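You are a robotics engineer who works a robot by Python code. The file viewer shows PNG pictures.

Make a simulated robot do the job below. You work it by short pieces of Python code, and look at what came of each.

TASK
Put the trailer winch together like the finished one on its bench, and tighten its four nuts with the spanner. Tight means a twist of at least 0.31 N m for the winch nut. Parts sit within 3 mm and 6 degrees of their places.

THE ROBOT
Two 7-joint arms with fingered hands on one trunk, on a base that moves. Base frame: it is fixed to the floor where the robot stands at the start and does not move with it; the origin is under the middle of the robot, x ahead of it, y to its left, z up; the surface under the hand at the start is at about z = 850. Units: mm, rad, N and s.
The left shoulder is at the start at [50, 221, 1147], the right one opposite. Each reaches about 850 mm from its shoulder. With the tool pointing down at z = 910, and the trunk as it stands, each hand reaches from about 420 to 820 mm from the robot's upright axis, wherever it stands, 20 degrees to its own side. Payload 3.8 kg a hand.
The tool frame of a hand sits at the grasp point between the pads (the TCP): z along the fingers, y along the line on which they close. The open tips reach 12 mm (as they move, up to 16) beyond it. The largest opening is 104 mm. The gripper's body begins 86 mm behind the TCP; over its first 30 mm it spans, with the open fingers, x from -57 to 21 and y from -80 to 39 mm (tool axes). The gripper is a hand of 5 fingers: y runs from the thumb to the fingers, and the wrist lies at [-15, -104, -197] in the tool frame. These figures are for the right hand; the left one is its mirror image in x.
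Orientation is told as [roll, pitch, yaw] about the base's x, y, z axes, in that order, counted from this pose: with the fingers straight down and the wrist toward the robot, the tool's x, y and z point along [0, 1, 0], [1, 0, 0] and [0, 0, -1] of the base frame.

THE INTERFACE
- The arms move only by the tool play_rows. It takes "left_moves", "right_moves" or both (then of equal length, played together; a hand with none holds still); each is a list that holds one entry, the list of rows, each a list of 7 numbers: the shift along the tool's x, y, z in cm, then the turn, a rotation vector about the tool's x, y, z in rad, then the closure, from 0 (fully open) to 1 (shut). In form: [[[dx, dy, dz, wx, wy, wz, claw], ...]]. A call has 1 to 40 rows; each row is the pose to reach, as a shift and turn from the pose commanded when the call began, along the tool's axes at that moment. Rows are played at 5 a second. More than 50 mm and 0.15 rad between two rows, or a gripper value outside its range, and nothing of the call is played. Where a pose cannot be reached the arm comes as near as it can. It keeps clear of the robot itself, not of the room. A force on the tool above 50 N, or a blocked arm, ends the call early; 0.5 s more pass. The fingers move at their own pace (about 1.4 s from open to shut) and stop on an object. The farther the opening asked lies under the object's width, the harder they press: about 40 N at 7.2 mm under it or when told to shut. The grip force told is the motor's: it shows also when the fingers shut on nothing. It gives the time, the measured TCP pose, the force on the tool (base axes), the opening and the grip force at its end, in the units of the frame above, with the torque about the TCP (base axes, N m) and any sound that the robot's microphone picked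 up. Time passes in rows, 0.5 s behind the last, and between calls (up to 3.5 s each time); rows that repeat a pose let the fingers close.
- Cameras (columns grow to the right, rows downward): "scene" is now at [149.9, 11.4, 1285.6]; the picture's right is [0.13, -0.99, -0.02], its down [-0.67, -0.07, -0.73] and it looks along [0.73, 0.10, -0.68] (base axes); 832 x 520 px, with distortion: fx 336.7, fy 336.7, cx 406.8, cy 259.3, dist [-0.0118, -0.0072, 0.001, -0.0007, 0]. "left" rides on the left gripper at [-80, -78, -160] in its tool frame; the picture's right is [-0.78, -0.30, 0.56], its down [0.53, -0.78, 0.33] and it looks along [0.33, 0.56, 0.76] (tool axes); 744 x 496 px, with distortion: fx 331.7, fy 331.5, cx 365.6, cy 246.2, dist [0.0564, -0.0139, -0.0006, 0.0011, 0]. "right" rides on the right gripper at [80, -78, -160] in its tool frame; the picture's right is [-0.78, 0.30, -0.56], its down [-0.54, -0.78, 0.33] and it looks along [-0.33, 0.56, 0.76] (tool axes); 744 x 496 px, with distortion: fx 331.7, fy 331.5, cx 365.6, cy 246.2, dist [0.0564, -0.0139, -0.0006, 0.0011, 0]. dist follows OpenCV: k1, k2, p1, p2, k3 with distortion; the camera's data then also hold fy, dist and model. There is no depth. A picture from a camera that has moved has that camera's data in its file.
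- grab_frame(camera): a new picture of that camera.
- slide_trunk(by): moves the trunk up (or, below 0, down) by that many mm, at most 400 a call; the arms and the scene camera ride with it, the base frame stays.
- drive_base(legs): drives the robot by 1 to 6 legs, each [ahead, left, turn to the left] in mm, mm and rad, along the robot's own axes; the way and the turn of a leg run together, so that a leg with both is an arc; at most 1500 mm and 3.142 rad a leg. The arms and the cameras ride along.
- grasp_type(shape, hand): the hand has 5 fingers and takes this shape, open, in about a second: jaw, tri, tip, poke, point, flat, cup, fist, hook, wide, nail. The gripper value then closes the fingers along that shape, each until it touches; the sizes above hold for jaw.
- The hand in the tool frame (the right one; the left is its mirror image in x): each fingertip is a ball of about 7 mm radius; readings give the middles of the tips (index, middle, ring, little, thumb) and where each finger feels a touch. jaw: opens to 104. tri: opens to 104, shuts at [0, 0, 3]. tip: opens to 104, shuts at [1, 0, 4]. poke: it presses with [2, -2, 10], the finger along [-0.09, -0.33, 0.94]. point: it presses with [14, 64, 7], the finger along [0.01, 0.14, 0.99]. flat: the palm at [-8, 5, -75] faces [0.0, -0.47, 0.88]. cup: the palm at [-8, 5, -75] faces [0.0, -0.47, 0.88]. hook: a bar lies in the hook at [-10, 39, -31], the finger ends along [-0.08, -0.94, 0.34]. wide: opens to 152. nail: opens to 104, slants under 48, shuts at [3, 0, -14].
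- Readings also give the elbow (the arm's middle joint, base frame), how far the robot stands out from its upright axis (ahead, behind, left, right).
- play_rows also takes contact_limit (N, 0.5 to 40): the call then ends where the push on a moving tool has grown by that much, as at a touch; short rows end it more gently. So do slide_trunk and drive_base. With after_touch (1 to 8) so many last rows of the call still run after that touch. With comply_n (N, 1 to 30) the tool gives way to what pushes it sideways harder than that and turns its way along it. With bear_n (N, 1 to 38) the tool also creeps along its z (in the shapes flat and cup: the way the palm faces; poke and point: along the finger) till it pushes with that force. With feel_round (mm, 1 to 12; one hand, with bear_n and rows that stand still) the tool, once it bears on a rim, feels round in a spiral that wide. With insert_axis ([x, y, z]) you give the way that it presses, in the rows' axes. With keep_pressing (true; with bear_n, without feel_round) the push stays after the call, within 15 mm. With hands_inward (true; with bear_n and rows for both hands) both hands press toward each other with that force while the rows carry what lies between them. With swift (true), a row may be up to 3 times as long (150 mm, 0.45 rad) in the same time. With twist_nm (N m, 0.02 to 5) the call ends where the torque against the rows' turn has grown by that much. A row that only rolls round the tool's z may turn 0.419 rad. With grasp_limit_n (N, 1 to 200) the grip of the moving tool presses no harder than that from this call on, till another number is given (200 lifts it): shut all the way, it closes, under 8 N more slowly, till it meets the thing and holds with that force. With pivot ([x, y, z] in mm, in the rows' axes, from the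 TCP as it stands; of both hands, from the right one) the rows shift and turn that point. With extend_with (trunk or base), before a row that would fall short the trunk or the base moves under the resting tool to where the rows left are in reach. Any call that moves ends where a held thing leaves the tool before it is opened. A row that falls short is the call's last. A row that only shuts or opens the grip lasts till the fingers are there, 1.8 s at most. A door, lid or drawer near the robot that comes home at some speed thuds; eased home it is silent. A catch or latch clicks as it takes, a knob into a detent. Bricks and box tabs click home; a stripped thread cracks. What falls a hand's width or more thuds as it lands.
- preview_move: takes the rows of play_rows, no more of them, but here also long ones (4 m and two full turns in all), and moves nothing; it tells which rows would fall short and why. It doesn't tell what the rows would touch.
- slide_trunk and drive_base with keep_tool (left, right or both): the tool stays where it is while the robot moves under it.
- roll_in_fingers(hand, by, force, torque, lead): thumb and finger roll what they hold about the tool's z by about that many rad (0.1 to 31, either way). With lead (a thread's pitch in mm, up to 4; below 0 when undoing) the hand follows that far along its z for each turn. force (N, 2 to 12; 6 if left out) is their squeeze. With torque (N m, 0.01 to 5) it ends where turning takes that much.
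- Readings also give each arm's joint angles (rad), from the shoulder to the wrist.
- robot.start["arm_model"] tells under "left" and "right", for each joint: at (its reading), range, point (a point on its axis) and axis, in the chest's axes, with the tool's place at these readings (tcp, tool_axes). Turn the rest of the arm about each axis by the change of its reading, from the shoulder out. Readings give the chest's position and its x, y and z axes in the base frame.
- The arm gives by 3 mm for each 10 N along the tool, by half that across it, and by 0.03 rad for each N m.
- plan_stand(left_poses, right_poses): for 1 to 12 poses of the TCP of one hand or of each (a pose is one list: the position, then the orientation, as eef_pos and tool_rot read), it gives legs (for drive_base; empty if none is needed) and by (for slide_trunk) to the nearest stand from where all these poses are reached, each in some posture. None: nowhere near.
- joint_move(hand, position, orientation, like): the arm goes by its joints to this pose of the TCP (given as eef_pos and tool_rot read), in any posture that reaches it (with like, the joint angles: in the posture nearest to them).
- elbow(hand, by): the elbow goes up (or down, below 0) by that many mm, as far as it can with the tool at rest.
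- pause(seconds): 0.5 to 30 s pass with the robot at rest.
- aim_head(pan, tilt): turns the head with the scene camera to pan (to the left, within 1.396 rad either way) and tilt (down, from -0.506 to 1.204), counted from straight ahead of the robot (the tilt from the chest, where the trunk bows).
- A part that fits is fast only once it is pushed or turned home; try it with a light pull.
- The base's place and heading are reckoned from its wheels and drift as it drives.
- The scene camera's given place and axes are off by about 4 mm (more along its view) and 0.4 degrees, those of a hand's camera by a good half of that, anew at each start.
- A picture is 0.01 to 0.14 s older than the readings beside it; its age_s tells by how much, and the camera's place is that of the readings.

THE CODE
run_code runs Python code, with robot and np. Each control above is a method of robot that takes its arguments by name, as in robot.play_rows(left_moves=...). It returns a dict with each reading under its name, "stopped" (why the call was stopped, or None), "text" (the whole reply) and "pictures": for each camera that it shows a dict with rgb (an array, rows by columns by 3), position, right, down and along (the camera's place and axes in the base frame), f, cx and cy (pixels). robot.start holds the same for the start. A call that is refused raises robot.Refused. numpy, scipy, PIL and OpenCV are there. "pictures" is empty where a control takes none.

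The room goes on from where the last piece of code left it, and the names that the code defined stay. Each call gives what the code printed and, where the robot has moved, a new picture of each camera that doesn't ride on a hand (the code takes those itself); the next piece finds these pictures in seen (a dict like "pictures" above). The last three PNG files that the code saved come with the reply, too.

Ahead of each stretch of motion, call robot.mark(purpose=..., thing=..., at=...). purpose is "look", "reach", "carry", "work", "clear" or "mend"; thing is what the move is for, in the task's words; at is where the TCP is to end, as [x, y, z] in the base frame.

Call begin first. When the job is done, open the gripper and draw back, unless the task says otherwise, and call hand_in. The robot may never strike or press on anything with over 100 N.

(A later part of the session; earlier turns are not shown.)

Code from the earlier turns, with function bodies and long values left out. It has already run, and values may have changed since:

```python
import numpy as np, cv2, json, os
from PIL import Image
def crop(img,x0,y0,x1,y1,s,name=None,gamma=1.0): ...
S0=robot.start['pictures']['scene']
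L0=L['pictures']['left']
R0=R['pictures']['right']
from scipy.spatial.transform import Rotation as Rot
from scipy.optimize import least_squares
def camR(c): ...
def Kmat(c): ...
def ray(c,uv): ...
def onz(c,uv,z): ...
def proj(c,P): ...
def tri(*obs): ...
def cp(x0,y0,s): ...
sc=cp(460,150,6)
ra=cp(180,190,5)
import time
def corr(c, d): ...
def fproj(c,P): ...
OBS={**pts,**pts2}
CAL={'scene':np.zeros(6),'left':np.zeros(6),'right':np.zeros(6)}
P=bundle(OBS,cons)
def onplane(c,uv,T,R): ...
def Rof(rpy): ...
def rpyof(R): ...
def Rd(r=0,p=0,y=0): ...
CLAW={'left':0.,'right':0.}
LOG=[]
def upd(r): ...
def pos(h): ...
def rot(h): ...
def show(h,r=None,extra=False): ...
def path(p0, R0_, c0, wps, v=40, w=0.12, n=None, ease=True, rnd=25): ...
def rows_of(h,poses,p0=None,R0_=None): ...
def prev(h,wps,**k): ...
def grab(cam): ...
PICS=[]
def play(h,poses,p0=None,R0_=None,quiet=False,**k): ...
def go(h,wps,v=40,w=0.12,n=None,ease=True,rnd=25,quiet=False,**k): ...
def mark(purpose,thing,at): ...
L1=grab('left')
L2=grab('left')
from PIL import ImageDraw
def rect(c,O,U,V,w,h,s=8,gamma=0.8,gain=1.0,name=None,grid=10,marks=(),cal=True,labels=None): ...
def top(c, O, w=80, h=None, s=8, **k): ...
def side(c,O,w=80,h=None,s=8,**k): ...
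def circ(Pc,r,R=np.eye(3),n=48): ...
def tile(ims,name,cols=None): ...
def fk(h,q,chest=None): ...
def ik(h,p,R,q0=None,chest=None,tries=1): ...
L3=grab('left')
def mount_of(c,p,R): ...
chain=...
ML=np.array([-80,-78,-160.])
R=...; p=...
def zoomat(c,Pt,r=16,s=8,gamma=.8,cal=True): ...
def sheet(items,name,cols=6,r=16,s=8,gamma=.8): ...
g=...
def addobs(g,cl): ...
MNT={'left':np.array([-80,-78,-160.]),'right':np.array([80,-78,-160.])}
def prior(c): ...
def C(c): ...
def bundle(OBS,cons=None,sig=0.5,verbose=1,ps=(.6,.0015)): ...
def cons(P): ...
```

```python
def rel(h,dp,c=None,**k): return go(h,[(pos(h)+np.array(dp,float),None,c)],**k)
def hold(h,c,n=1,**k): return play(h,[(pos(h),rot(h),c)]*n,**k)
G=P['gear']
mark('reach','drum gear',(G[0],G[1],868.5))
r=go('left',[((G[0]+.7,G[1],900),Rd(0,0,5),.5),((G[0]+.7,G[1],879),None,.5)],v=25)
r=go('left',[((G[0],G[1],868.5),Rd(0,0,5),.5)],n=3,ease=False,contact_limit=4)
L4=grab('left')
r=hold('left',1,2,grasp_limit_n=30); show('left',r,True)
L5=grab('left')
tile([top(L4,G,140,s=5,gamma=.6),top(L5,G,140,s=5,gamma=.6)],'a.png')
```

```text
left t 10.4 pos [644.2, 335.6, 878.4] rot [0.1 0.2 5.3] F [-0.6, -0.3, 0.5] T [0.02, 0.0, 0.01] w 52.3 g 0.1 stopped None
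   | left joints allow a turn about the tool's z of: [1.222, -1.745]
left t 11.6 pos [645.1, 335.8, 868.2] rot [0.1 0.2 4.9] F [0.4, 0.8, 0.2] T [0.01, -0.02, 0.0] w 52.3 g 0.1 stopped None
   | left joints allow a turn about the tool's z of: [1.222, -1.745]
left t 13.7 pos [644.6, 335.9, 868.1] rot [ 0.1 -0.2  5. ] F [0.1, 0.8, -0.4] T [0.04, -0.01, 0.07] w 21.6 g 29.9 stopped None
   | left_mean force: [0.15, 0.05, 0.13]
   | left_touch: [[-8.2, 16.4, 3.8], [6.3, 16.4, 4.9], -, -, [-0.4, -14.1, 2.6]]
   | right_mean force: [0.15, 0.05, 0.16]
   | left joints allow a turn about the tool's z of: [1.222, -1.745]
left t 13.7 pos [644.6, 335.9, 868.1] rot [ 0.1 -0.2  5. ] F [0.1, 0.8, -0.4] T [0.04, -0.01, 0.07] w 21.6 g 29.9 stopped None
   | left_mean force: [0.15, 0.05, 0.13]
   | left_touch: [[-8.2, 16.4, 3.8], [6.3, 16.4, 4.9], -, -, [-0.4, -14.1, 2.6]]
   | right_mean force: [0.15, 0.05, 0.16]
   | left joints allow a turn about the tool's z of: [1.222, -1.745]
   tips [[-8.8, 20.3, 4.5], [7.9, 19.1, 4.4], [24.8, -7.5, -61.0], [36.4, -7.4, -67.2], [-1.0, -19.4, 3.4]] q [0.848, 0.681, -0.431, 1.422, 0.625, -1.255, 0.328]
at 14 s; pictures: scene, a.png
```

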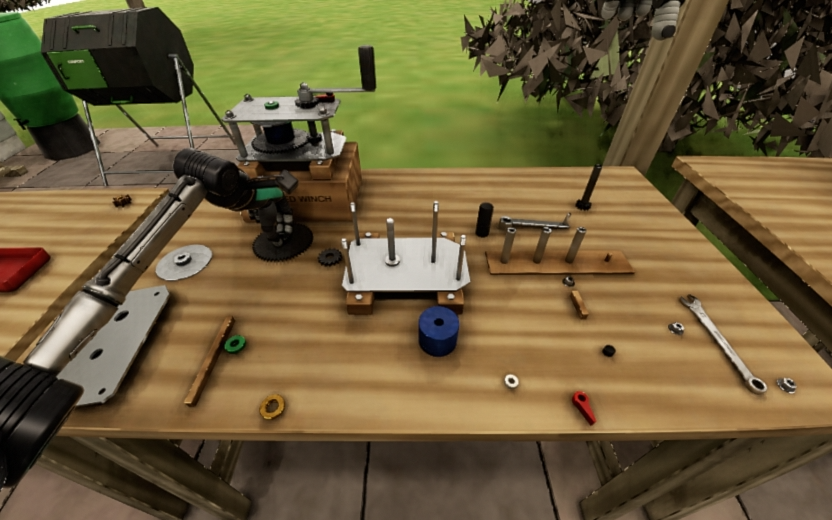

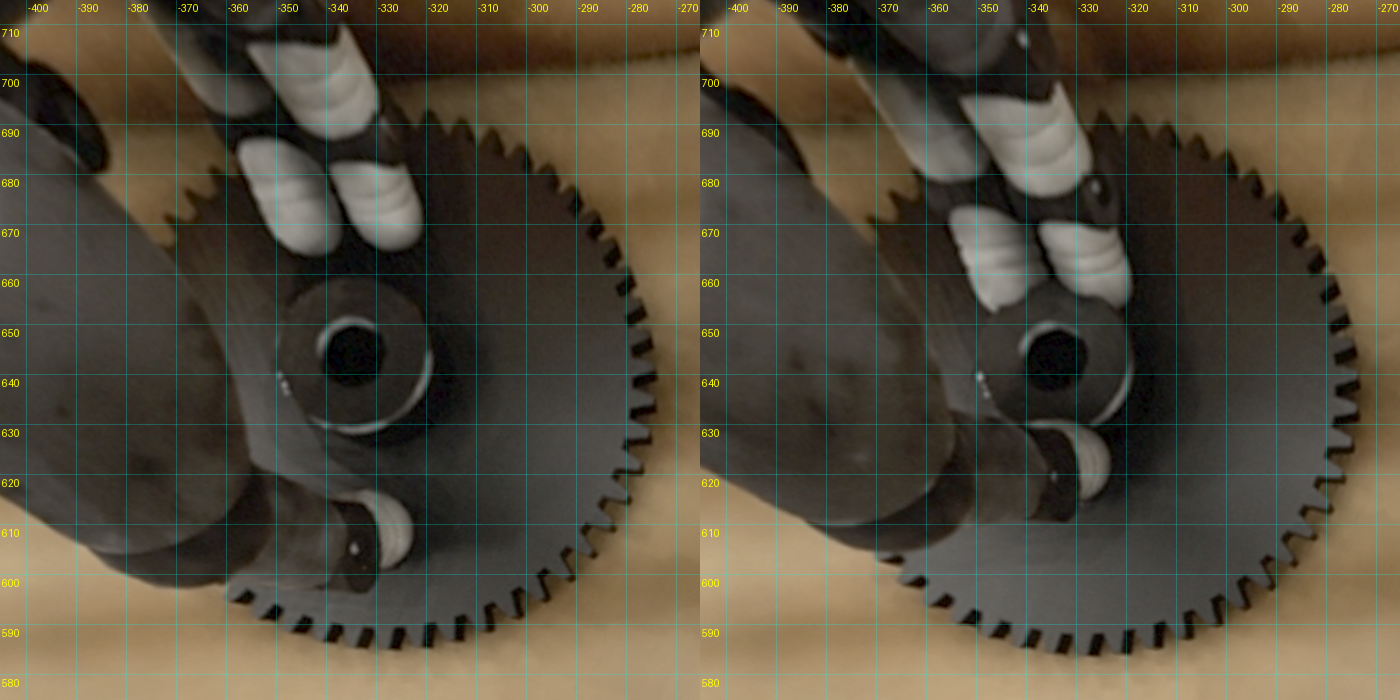

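```python
A_=P['axle_top']
mark('carry','drum gear',(A_[0],A_[1],903))
r=go('left',[((643,335.5,900),None,None),((625,325,1005),None,None),((592,190,1012),None,None)],v=30,rnd=20)
show('left',r,True)
L6=grab('left'); crop(L6['rgb'],0,0,744,496,2,'a.png',0.8)
```

```text
left t 16.6 pos [594.5, 188.5, 1011.8] rot [ 0.1 -0.2  4.9] F [0.2, 0.1, -4.9] T [0.0, 0.03, 0.01] w 20.6 g 29.9 stopped None
   | left_touch: [[-8.4, 15.3, 4.0], [6.2, 15.7, 3.3], -, -, [0.3, -14.6, 3.2]]
   | left joints allow a turn about the tool's z of: [2.094, -2.094]
left t 16.6 pos [594.5, 188.5, 1011.8] rot [ 0.1 -0.2  4.9] F [0.2, 0.1, -4.9] T [0.0, 0.03, 0.01] w 20.6 g 29.9 stopped None
   | left_touch: [[-8.4, 15.3, 4.0], [6.2, 15.7, 3.3], -, -, [0.3, -14.6, 3.2]]
   | left joints allow a turn about the tool's z of: [2.094, -2.094]
   tips [[-10.4, 19.4, 4.0], [7.9, 19.1, 4.4], [24.8, -3.9, -65.9], [37.1, -6.1, -71.9], [-1.0, -19.4, 3.4]] q [1.094, 0.545, -0.553, 1.761, 0.579, -1.749, 0.637]
at 17 s; pictures: scene, a.png
```

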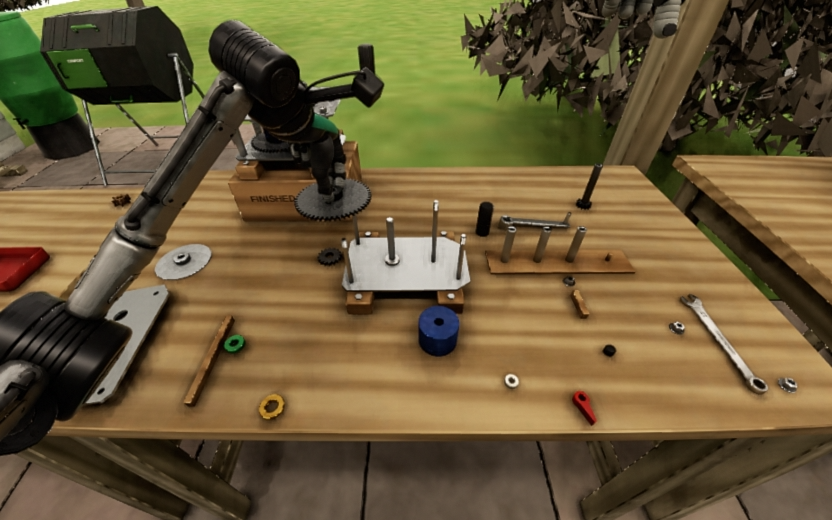

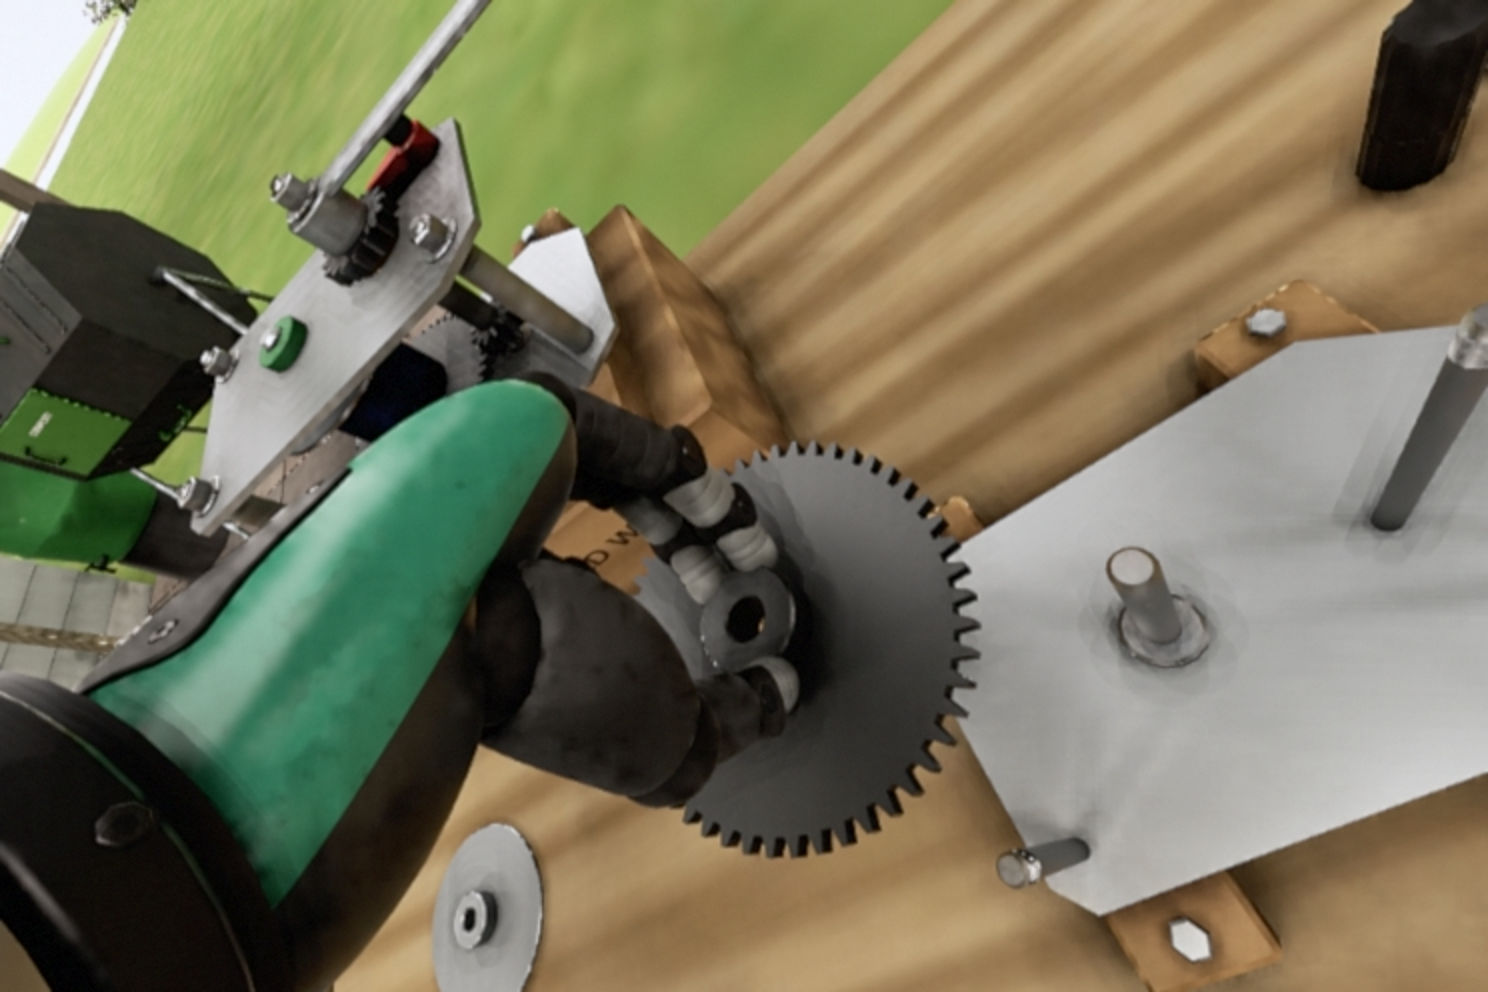

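```python
def tool_of(c,h=None):
    # tool pose that goes with the (corrected) picture pose
    h=h or c['cam']; c0=corr(prior(c),CAL[h]); 
    cc=C(c); Rc_=camR(cc); 
    Rt=Rc_.T@RM[h]; return cc['position']-Rt@PM[h],Rt
def setmount():
    global RM,PM
    RM={};PM={}
    for h in('left','right'):
        cs=[c for c in [L0,R0]+PICS if c['cam']==h]
        M=sum(camR(c)@c[h+'_R'] for c in cs); u,s,vt=np.linalg.svd(M); M=u@vt
        d=CAL[h]; PM[h]=MNT[h]+M.T@d[:3]; RM[h]=Rot.from_rotvec(d[3:]).as_matrix().T@M
setmount(); print(PM)
ims=[]
for c in (L5,L6):
    p,R=tool_of(c); print(p,np.degrees(rpyof(R)))
    ims.append(rect(c,p+R@[0,0,-2.7],-R[:,0],R[:,1],140,140,6,gamma=.6,labels=(0,0),marks=[circ(p+R@[-.5,0,12],60,R),circ(p+R@[-.5,0,-2.7],15.5,R)]))
tile(ims,'a.png')
P['m_pawlcap']=np.array([846,262,1083.])
g=sheet([(L6,n) for n in ['axle_top','FL_top','FL_bot','pin_bot','boltBR','boltFL','cornerBR1','m_nutpin','m_nutFR','m_axle','m_nutFL','m_nutBL']],'b.png',cols=6,r=20,s=6)
```

```text
{'left': array([ -79.13,  -77.04, -156.03]), 'right': array([  81.15,  -80.13, -161.71])}
[644.69 335.36 868.74] [ 0.04 -0.28  4.91]
[ 594.23  188.98 1012.66] [ 0.01 -0.22  4.81]
at 17 s; pictures: a.png, b.png
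```

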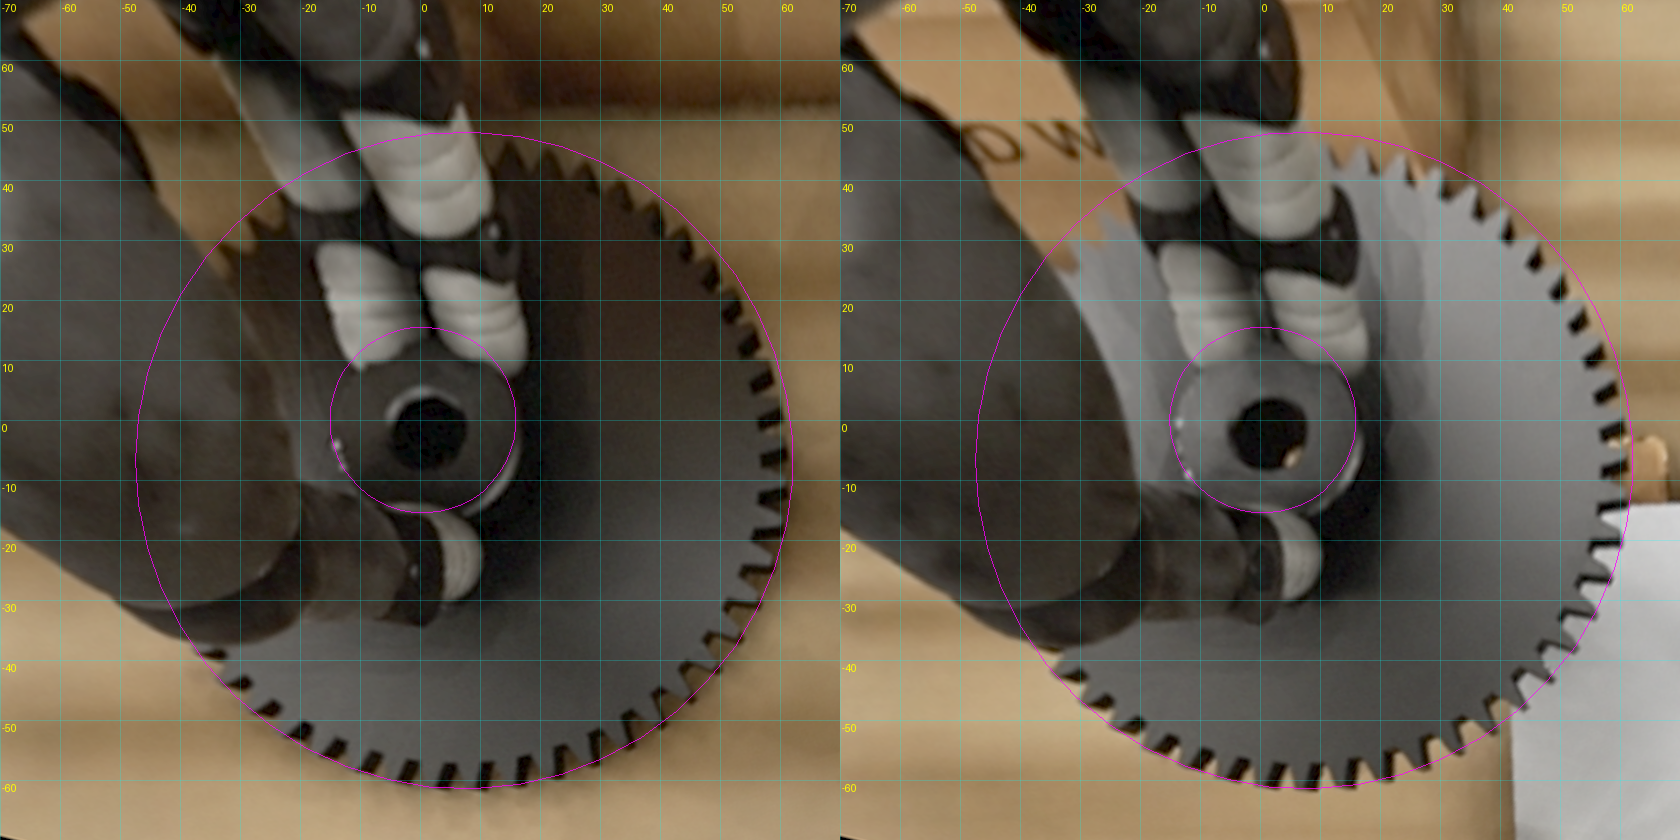

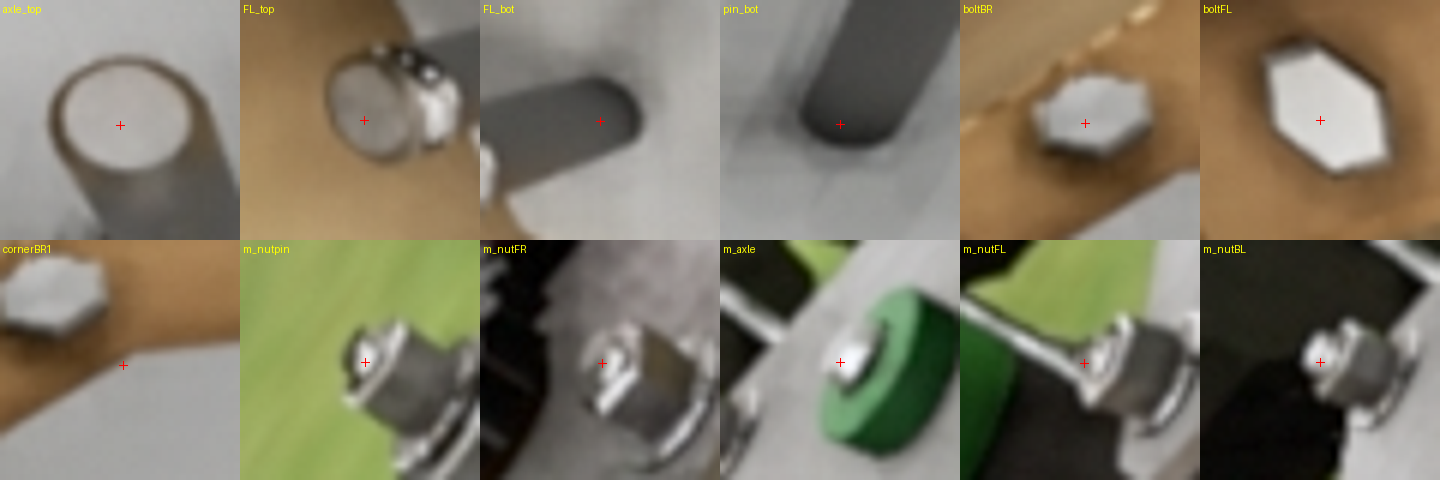

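```python
addobs(g,[(127,118),(366,107),(603,116),(851,116),(1096,110),(1328,107),(128,353),(359,359),(598,361),(842,358),(1087,360),(1314,358)])
P.update(bundle(OBS,cons,verbose=0)); setmount(); print(PM,{k:P[k] for k in('axle_top','pin_top','FL_top','gear')},L6['d'][:3])
from scipy.ndimage import map_coordinates,gaussian_filter
def edges(c,X,N,rng=4,pol=0,chan=None,sm=.6):
    """X: 3D points, N: outward 3D normals. returns found pixels, image normals, strength"""
    cc=C(c); a=fproj(cc,X); b=fproj(cc,X+N*.5)
    return a,b
def imgf(c,sm=.6):
    if '_f' not in c: c['_f']=gaussian_filter(c['rgb'].astype(np.float32),(sm,sm,0))
    return c['_f']
def search(c,a,n,rng,pol=0,wt=None):
    f=imgf(c); t=np.arange(-rng-.5,rng+.51,.25); Q=a[:,None,:]+t[None,:,None]*n[:,None,:]
    v=np.stack([map_coordinates(f[...,k],[Q[...,1],Q[...,0]],order=1,mode='nearest') for k in range(3)],-1)
    d=v[:,4:]-v[:,:-4]; tt=t[2:-2]
    if wt is not None: gm=d@np.array(wt,float)
    else: gm=np.linalg.norm(d,axis=-1)/1.732 if pol==0 else pol*d.mean(-1)
    k=gm.argmax(1); i=np.arange(len(k)); kk=np.clip(k,1,len(tt)-2)
    y0,y1,y2=gm[i,kk-1],gm[i,kk],gm[i,kk+1]; den=y0-2*y1+y2; off=np.where(np.abs(den)>1e-6,.5*(y0-y2)/np.where(np.abs(den)>1e-6,den,1),0)
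    s=gm[i,k]*(k==kk); H,W=f.shape[:2]; s=s*((a[:,0]>2)&(a[:,0]<W-3)&(a[:,1]>2)&(a[:,1]<H-3))
    return a+(tt[kk]+.25*np.clip(off,-1,1))[:,None]*n,s
def fitcirc(c,O,r,R=np.eye(3),arcs=((0,360),),pol=0,rng=(4,2),fixr=False,minS=4,wt=None,n=90):
    """circle in the plane through O with axes R[:,0],R[:,1]; pol=+1: brighter outside"""
    cc=C(c); O=np.array(O,float); th=np.radians(np.concatenate([np.arange(a,b,360/n) for a,b in arcs]))
    D=np.cos(th)[:,None]*R[:,0]+np.sin(th)[:,None]*R[:,1]; T=-np.sin(th)[:,None]*R[:,0]+np.cos(th)[:,None]*R[:,1]
    for rg in rng:
        X=O+r*D; a=fproj(cc,X); t=fproj(cc,X+.2*T)-a; nn=np.stack([t[:,1],-t[:,0]],1); nn/=np.linalg.norm(nn,axis=1)[:,None]
        nn*=np.sign(((fproj(cc,X+.2*D)-a)*nn).sum(1))[:,None]
        q,s=search(c,a,nn,rg,pol,wt); ok=s>minS
        def f(x): return ((fproj(cc,O+x[0]*R[:,0]+x[1]*R[:,1]+(r+(0 if fixr else x[2]))*D[ok])-q[ok])*nn[ok]).sum(1)
        s_=least_squares(f,np.zeros(3),loss='cauchy',f_scale=.4); O=O+s_.x[0]*R[:,0]+s_.x[1]*R[:,1]; r=r+(0 if fixr else s_.x[2])
    return O,r,(int(ok.sum()),int((np.abs(s_.fun)<.6).sum()),round(float(np.median(np.abs(s_.fun))),2))
for c in (L4,L5,L6):
    p,R=tool_of(c); zt=868.2-P['gear'][2]
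    O,r_,q=fitcirc(c,p+R@[-1,-2,zt+.7],6.3,R,pol=1); print('hole',R.T@(O-p),r_,q,O)
    O,r_,q=fitcirc(c,p+R@[-.8,-1,zt],14.5,R); print('hub',R.T@(O-p),r_,q,O)
O,r_,q=fitcirc(L6,P['axle_top'],5,pol=-1); print(O,r_,q)
tile([top(L6,P['axle_top'],24,s=20,marks=[circ(O,r_),circ(P['axle_top']-[0,0,1],6)]),rect(L6,p+R@[0,0,zt],-R[:,0],R[:,1],40,40,12,gamma=.6,labels=(0,0),grid=5),side(L6,(846,262,1075),110,70,7,gamma=.7)],'a.png')
```

```text
{'left': array([ -78.91,  -76.89, -155.8 ]), 'right': array([  81.1 ,  -80.2 , -162.04])} {'axle_top': array([576.97,  97.87, 973.45]), 'pin_top': array([ 585.89,   27.43, 1005.8 ]), 'FL_top': array([521.09, 156.73, 973.64]), 'gear': array([645.43, 335.72, 870.34])} [0.01 0.27 0.28]
hole [-0.37 -1.24 -1.44] 6.398296140824462 (50, 37, 0.15) [644.21 335.23 869.6 ]
hub [-0.86 -1.27 -2.14] 15.558729902587787 (56, 46, 0.21) [644.23 334.73 870.3 ]
hole [-0.67 -1.56 -1.44] 6.246122152204304 (59, 54, 0.22) [643.19 334.56 870.17]
hub [-1.21 -1.78 -2.14] 15.2557453163197 (60, 41, 0.31) [643.01 334.   870.87]
hole [-0.7  -1.73 -1.44] 6.469957708438152 (82, 56, 0.44) [ 592.34  188.55 1013.83]
hub [-0.77 -2.15 -2.14] 15.426550446188234 (72, 41, 0.51) [ 591.92  188.44 1014.53]
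[576.93  97.98 973.45] 4.433756776133623 (90, 90, 0.13)
at 17 s; pictures: none, as the robot has not moved
```

View /workdir/runs/start0/a.png

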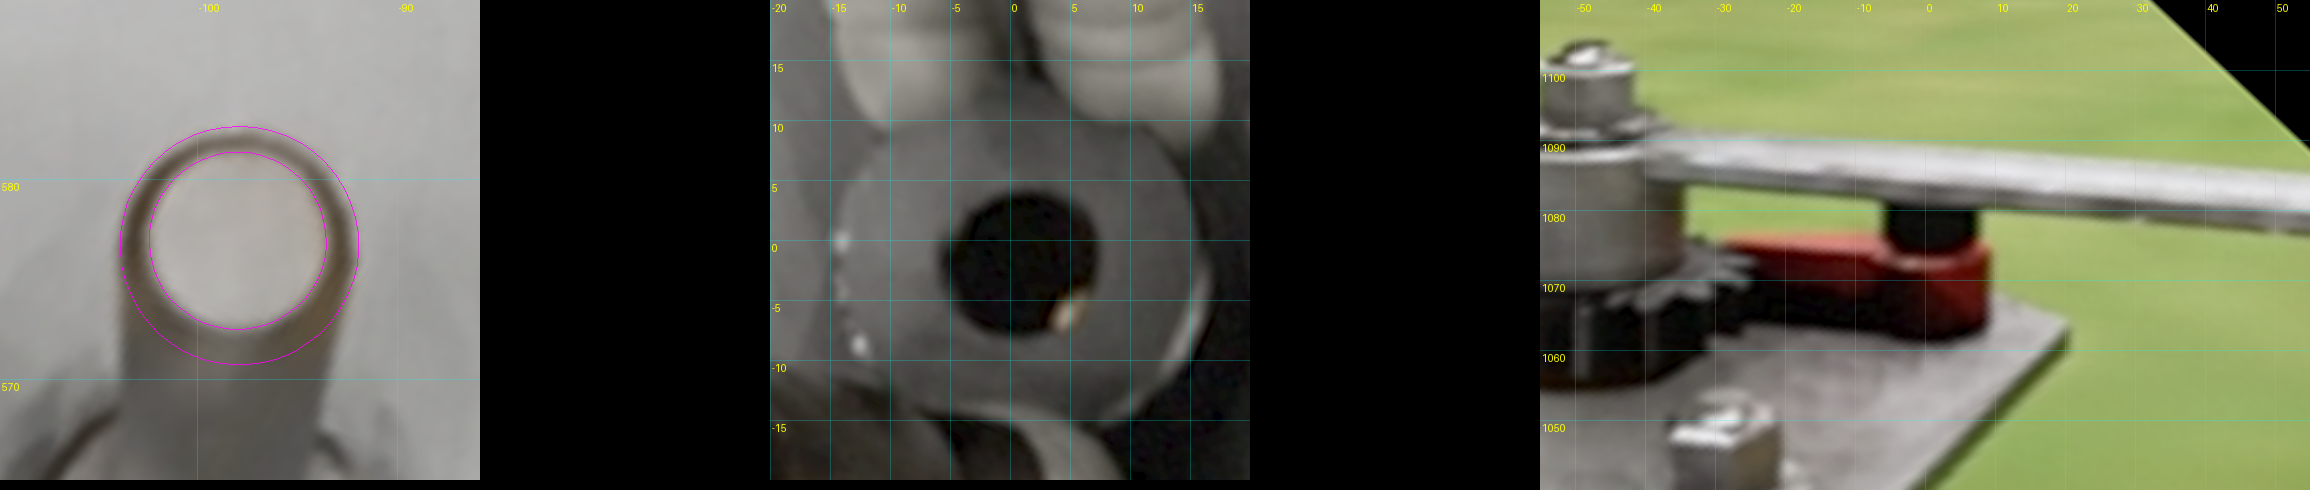

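```python
A_=np.array([576.95,97.95,973.45]); P['axle_top']=A_
d=np.r_[A_[:2]-[592.25,188.5],-14]
r=go('left',[(pos('left')+d*[.8,.8,.2],None,None),(pos('left')+d,None,None)],v=30)
L7=grab('left'); crop(L7['rgb'],0,0,744,496,1.5,'b.png',0.8)
g=sheet([(L7,n) for n in ['pin_top','FR_top','FR_bot','pin_bot','boltFR','boltBR','sp1','sp2','grip','m_nutpin','m_nutFR','m_axle']],'a.png',cols=6,r=20,s=6)
```

```text
left t 18.4 pos [578.3, 99.1, 997.2] rot [ 0.1 -0.2  4.9] F [-0.3, 0.7, -5.3] T [0.02, -0.02, -0.01] w 20.6 g 29.8 stopped None
   | left_touch: [[-7.8, 15.9, 3.9], [5.7, 15.3, 4.3], -, -, [-1.9, -14.4, 3.1]]
   | left joints allow a turn about the tool's z of: [2.443, -1.92]
at 18 s; pictures: scene, b.png, a.png
```

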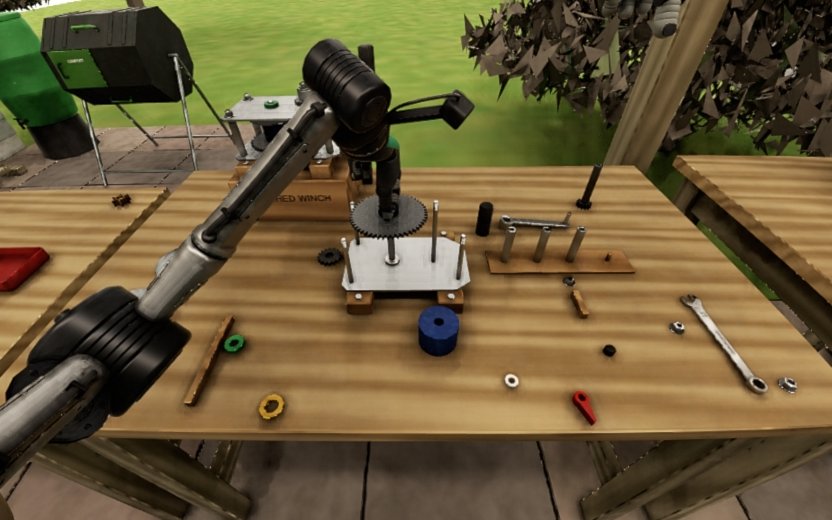

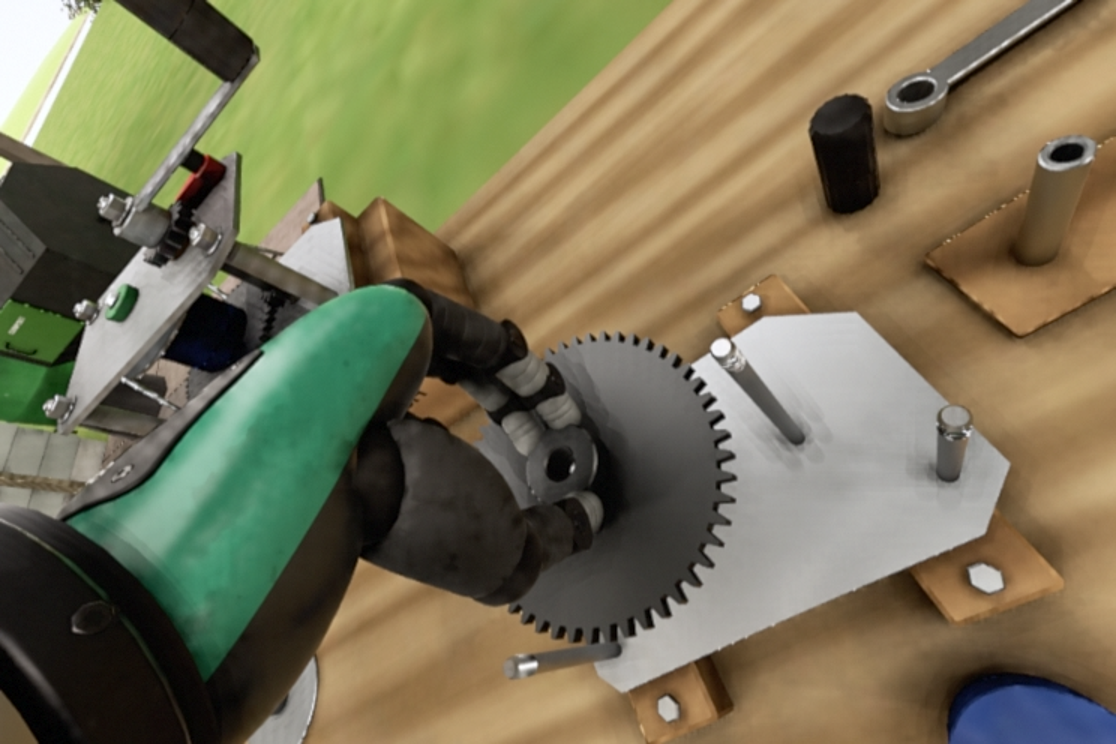

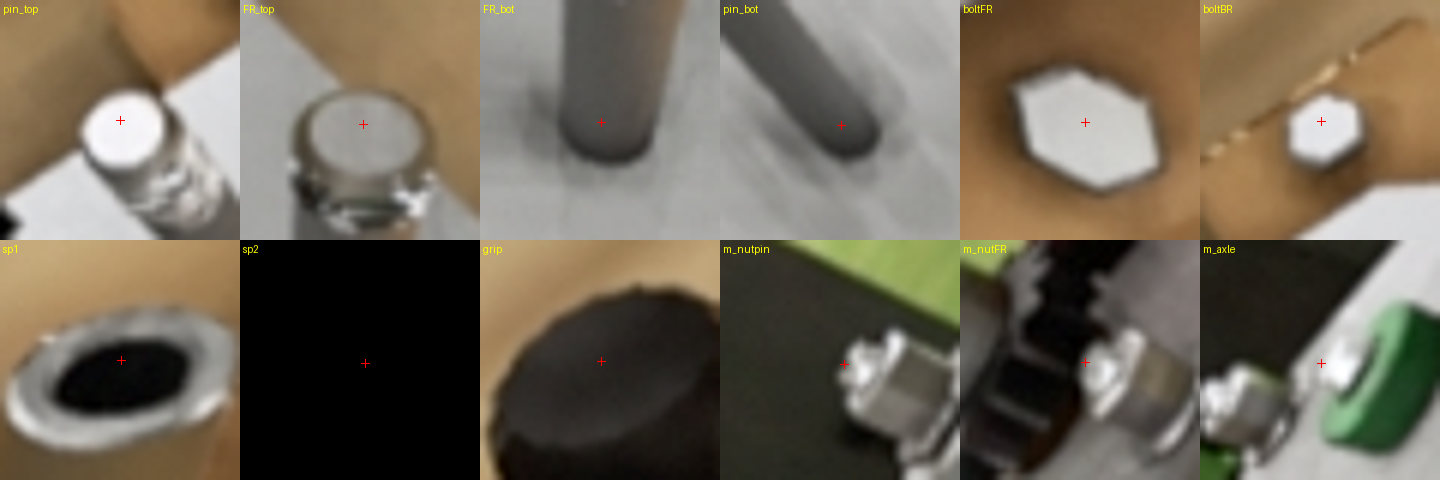

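```python
addobs(g,[(124,129),(365,132),(606,124),(846,127),(1087,129),(1326,128),(122,377),(606,369),(850,361),(1093,365),(1335,361)])
def snap(c,n,r,pol,z=None):
    O,r_,q=fitcirc(c,P[n],r,pol=pol); uv=fproj(C(c),O)[0]; OBS[n]=[o for o in OBS[n] if o[0] is not c]+[(c,tuple(uv))]; print(n,O,round(r_,2),q)
snap(L7,'FL_top',3,0); snap(L7,'boltFL',5,-1); snap(L7,'boltFR',5,-1); snap(L7,'boltBR',5,-1); snap(L7,'pin_top',3,-1)
snap(L6,'boltFL',5,-1);snap(L6,'boltBR',5,-1);snap(L6,'axle_top',4.4,-1)
t=time.time(); P.update(bundle(OBS,cons,verbose=0)); setmount(); print(time.time()-t,PM,{k:P[k] for k in('axle_top','pin_top','FL_top','FR_top','BL_top','pin_bot','gear')},L7['d'][:3])
for n in OBS:
    e=[(c['cam'][0],c.get('id'),np.round(fproj(C(c),P[n])[0]-uv,1).tolist()) for c,uv in OBS[n] if np.abs(fproj(C(c),P[n])[0]-uv).max()>.8]
    if e: print(n,e)
zt=tool_of(L5)[0][2]-P['gear'][2]; print(zt)
for c in (L5,L6,L7):
    p,R=tool_of(c)
    O,r_,q=fitcirc(c,p+R@[-1,-2,zt+.7],6.3,R,pol=1); print('hole',R.T@(O-p),r_,q,O)
```

```text
FL_top [520.56 156.12 973.64] 2.73 (76, 76, 0.17)
boltFL [491.45 137.27 883.43] 4.69 (90, 74, 0.28)
boltFR [509.7   -6.39 883.44] 4.7 (90, 79, 0.28)
boltBR [666.26  13.47 883.45] 4.69 (90, 90, 0.17)
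pin_top [ 585.02   27.56 1005.8 ] 3.03 (90, 90, 0.15)
boltFL [492.02 137.74 883.43] 4.67 (90, 79, 0.26)
boltBR [667.5   13.22 883.45] 4.81 (88, 74, 0.21)
axle_top [576.93  97.98 973.45] 4.43 (90, 90, 0.14)
2.303370475769043 {'left': array([ -79.12,  -76.9 , -155.97]), 'right': array([  81.18,  -80.12, -161.44])} {'axle_top': array([576.73,  97.89, 973.36]), 'pin_top': array([ 585.51,   27.56, 1005.81]), 'FL_top': array([520.77, 156.77, 973.49]), 'FR_top': array([548.78, -16.6 , 973.51]), 'BL_top': array([616.39, 168.66, 973.49]), 'pin_bot': array([585.46,  27.49, 884.63]), 'gear': array([645.06, 335.69, 870.63])} [-0.27 -0.2  -0.12]
m_nutBL [('s', None, [0.1, 1.3]), ('l', 11, [1.0, 0.2])]
-1.87502151847184
hole [-0.54 -1.42 -1.18] 6.262233674454687 (59, 53, 0.22) [643.32 334.73 869.92]
hole [-0.57 -1.6  -1.18] 6.490187681235814 (82, 56, 0.44) [ 592.33  188.68 1013.42]
hole [-0.22 -1.68 -1.18] 6.232109074242601 (85, 55, 0.31) [576.42  98.5  999.41]
at 18 s; pictures: none, as the robot has not moved
```

```python
def down(h,dz,dxy=(0,0),lim=5,step=5,R=None,**k):
    p=pos(h); n=int(np.ceil(abs(dz)/step)); R=rot(h) if R is None else R
    return play(h,[(p+[dxy[0],dxy[1],-dz*(i+1)/n],R,CLAW[h]) for i in range(n)],contact_limit=lim,**k)
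r=down('left',94,(.3,-.5),lim=8)
print(r['text'][-600:])
```

```text
left t 23.0 pos [577.4, 96.4, 911.2] rot [ 0.1 -0.2  4.9] F [-2.1, -3.0, -3.2] T [-0.03, -0.01, 0.02] w 20.6 g 30.6 stopped stopped in row 19 (left hand): the force on the tool changed by as much as was asked; the commanded pose now lies on the row's line, as far along as the tool got
   | left_touch: [[-7.2, 14.5, 4.4], [6.8, 15.2, 4.4], -, -, [0.2, -15.6, 3.0]]
   | left joints allow a turn about the tool's z of: [2.443, -0.698]
   | stopped in row 19 (left hand): the force on the tool changed by as much as was asked; the commanded pose now lies on the row's line, as far along as the tool got
les: [1.918, 0.569, -0.948, 1.497, -1.986, 1.89, -2.396]
right_elbow: [299.7, -358.6, 1218.5]
left joints allow a turn about the tool's z of: [2.443, -0.698]
trunk travel left (down, up): [-225.0, 232.0]
robot x, y, heading: [-1.9, -1.5, 0.0]
stands out: [633.0, 316.0, 397.0, 439.0]
chest position: [10.4, -0.2, 1150.4]
chest axes: [[0.9899, 0.0, -0.1415], [0.0001, 1.0, 0.0004], [0.1415, -0.0004, 0.9899]]
head pan, tilt: [0.127, 0.606]
stopped in row 19 (left hand): the force on the tool changed by as much as was asked; the commanded pose now lies on the row's line, as far along as the tool got
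at 23 s; pictures: scene
```

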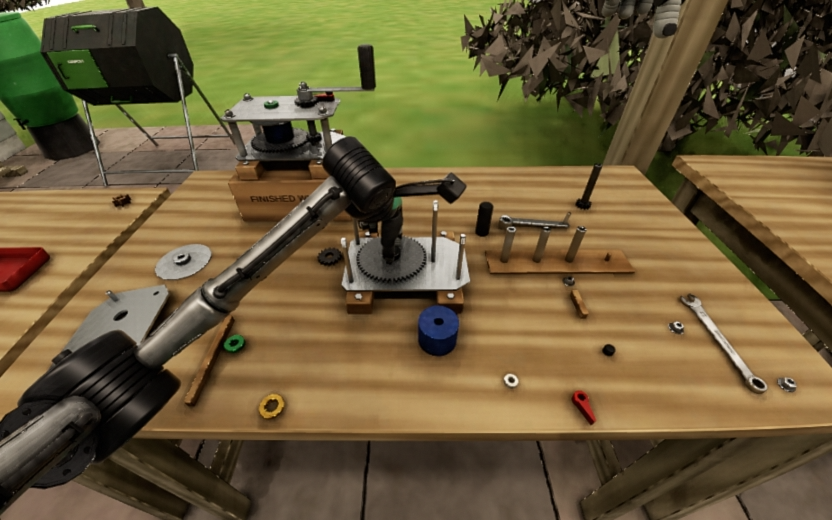

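```python
L8=grab('left')
mark('clear','drum gear',(575,110,1010))
r=hold('left',.58,2)
L9=grab('left')
tile([crop(L8['rgb'],280,180,560,460,3,gamma=.7),crop(L9['rgb'],280,180,560,460,3,gamma=.7)],'a.png')
```

```text
left t 25.7 pos [577.0, 96.2, 911.5] rot [ 0.1 -0.2  4.9] F [-0.6, -0.1, -0.2] T [0.02, -0.01, -0.01] w 43.4 g 0.1 stopped None
   | left_mean force: [-0.23, -0.21, -0.51]
   | right_mean force: [0.08, -0.11, -0.03]
   | left joints allow a turn about the tool's z of: [2.443, -0.698]
at 26 s; pictures: scene, a.png
```

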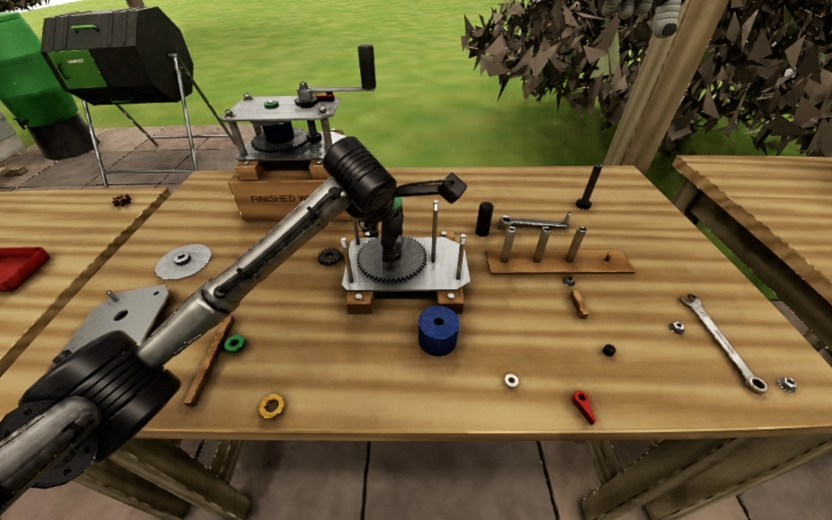

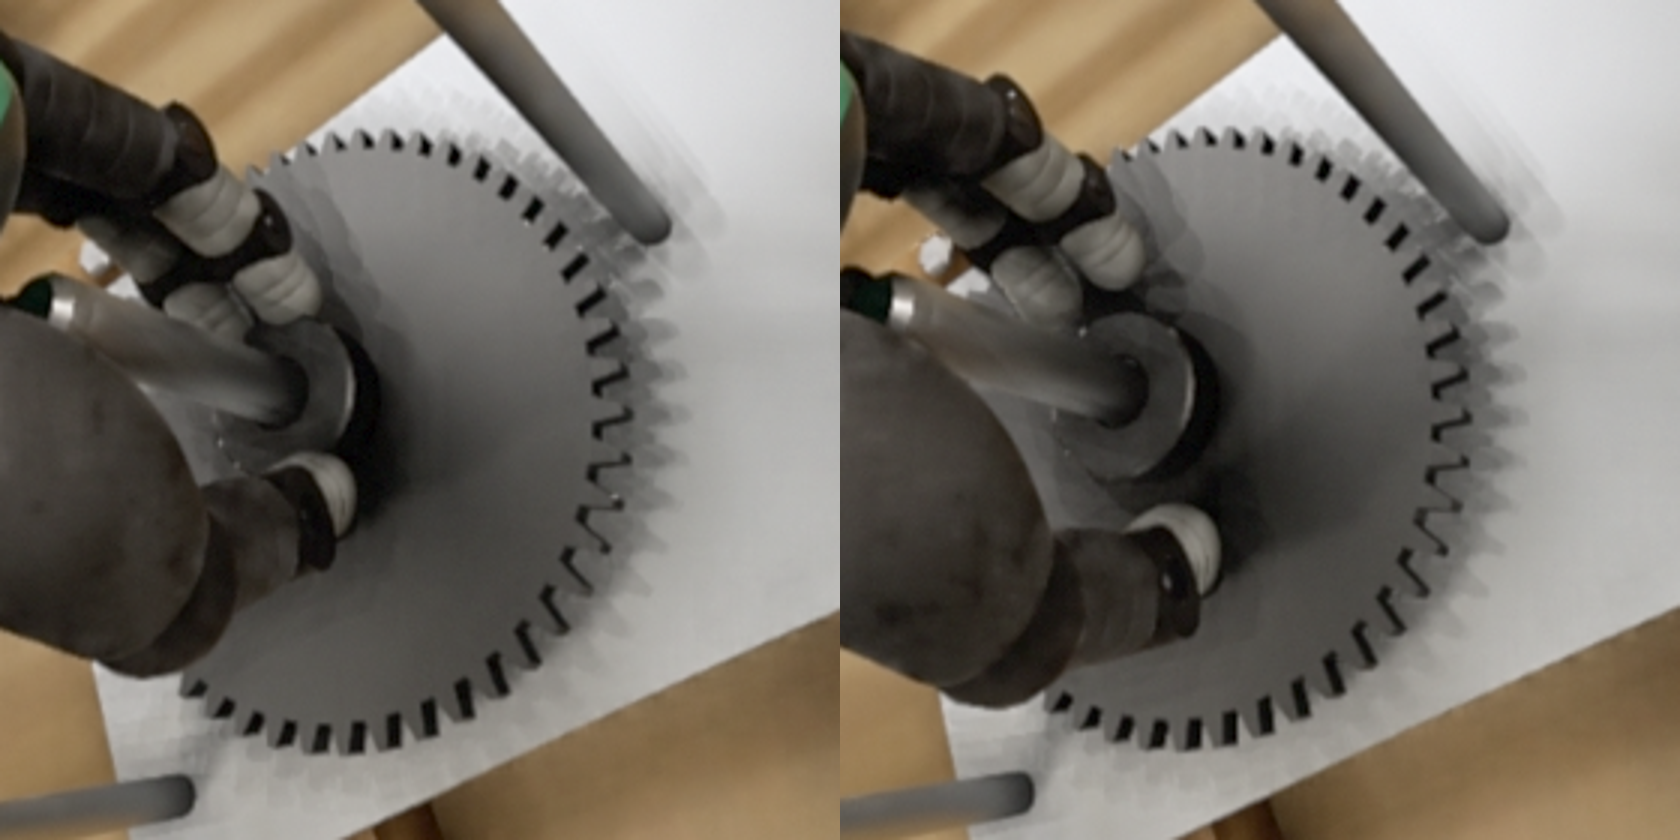

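```python
def pv(h,wps):
    t=prev(h,wps); return t.split('\n'+h+' fingertips')[0]
print(tri((C(S0),sc(742,328)),(C(R0),ra(890,300))))
o,d=ray(C(S0),sc(830,97)); Q=tri((C(S0),sc(742,328)),(C(R0),ra(890,300)))[0]; t=((Q-o)[:2]@d[:2])/(d[:2]@d[:2]); print(o+t*d)
PP=np.array([826,-288,950.])
for rpy in [(0,0,0),(0,0,-10),(0,0,20),(0,-10,0),(0,-20,0),(0,-30,0)]:
    print(rpy,pv('right',[(PP,Rd(*rpy))]))
    r=robot.plan_stand(right_poses=[[*PP,*np.radians(rpy)]]); print('   ',r['text'])
```

```text
(array([ 845.37, -294.59,  855.38]), [array([-0.5, -0. ]), array([0.4, 0.3])])
[ 845.24 -294.9   950.3 ]
(0, 0, 0) right hand would fall short: row 1 (row 1: joint 7 at its end (1 is at the shoulder); short by 85.0 mm and 0.0 rad; no clear posture reaches the last pose from here; it does with the base 100.0 mm ahead and 0.0 to the left; with extend_with the robot looks for a place from which the rows are in reach)
    legs: [[150.0, -75.0, 0.0]]
by: -100.0
(0, 0, -10) right hand would fall short: row 1 (row 1: joint 7 at its end (1 is at the shoulder); short by 77.0 mm and 0.035 rad; no clear posture reaches the last pose from here; it does with the base 100.0 mm ahead and 0.0 to the left; with extend_with the robot looks for a place from which the rows are in reach)
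    legs: [[150.0, 0.0, 0.0]]
by: -100.0
(0, 0, 20) right hand would fall short: row 1 (row 1: joint 7 at its end (1 is at the shoulder); short by 161.0 mm and 0.14 rad; no clear posture reaches the last pose from here; it does with the base 100.0 mm ahead and 0.0 to the left and the trunk moved by -150.0; with extend_with the robot looks for a place from which the rows are in reach)
    legs: [[150.0, 0.0, 0.0], [0.0, 0.0, 0.262]]
by: 0.0
(0, -10, 0) right hand would fall short: row 1 (row 1: joint 7 at its end (1 is at the shoulder); short by 43.0 mm and 0.017 rad; the last pose is in reach with the trunk moved by -100.0 mm; with extend_with the robot looks for a place from which the rows are in reach)
    legs: [[150.0, 0.0, 0.0]]
by: 0.0
(0, -20, 0) every row is in reach
    legs: [[150.0, 0.0, 0.0]]
by: 0.0
(0, -30, 0) every row is in reach
    legs: [[75.0, 0.0, 0.0]]
by: -100.0
at 26 s; pictures: scene
```

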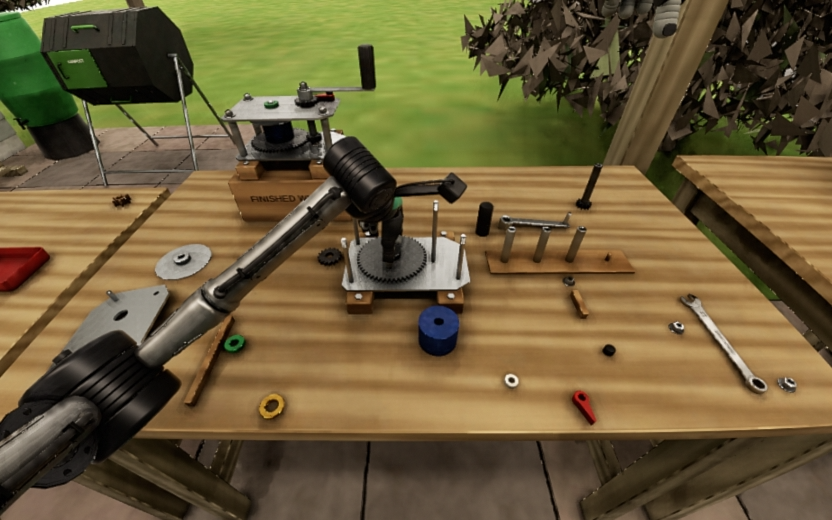

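```python
mark('clear','drum gear',(500,470,1000))
p=pos('left')
r=go('left',[(p+[0,0,85],None,None),(p+[-10,60,115],None,None),((480,470,1010),Rd(0,0,5),.5)],v=38,rnd=20)
L10=grab('left'); crop(L10['rgb'],0,0,744,496,2,'a.png',0.8)
qL=np.array([1.1,0.65,-0.45,1.5,0.7,-1.6,0.4])
for p_ in [(700,-295,1100),(745,-295,943),(585,27,1105),(585,27,975),(449,9,880),(616,168,1050)]:
    e,q=ik('right',np.array(p_),Rd(0,0,0),qL); print(p_,round(e,1),q,fk('right',q)[2][3])
```

```text
left t 29.2 pos [479.0, 471.6, 1009.5] rot [-0.1  0.1  4.8] F [-0.3, -0.2, 0.4] T [0.01, 0.03, 0.01] w 50.2 g 0.0 stopped None
   | left joints allow a turn about the tool's z of: [1.571, -1.222]
(700, -295, 1100) 0.0 [ 1.51  0.44 -0.48  1.    0.63 -1.58  0.12] [ 320.18 -333.24 1118.02]
(745, -295, 943) 0.0 [ 1.35  0.38 -0.55  0.77  0.63 -1.2   0.08] [ 318.23 -315.9  1072.68]
(585, 27, 1105) 0.0 [ 1.7   0.19 -1.09  1.4   0.87 -1.73  0.99] [ 342.45 -249.21 1156.62]
(585, 27, 975) 0.0 [ 1.33  0.2  -1.03  1.53  0.56 -1.66  0.98] [ 326.47 -253.16 1051.97]
(449, 9, 880) 0.0 [ 1.1   0.44 -1.23  2.06  0.45 -1.74  1.3 ] [ 282.45 -319.09  995.79]
(616, 168, 1050) 0.0 [ 1.84 -0.3  -1.38  0.71  0.99 -1.41  1.01] [ 317.73 -106.26 1186.04]
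at 29 s; pictures: scene, a.png
```

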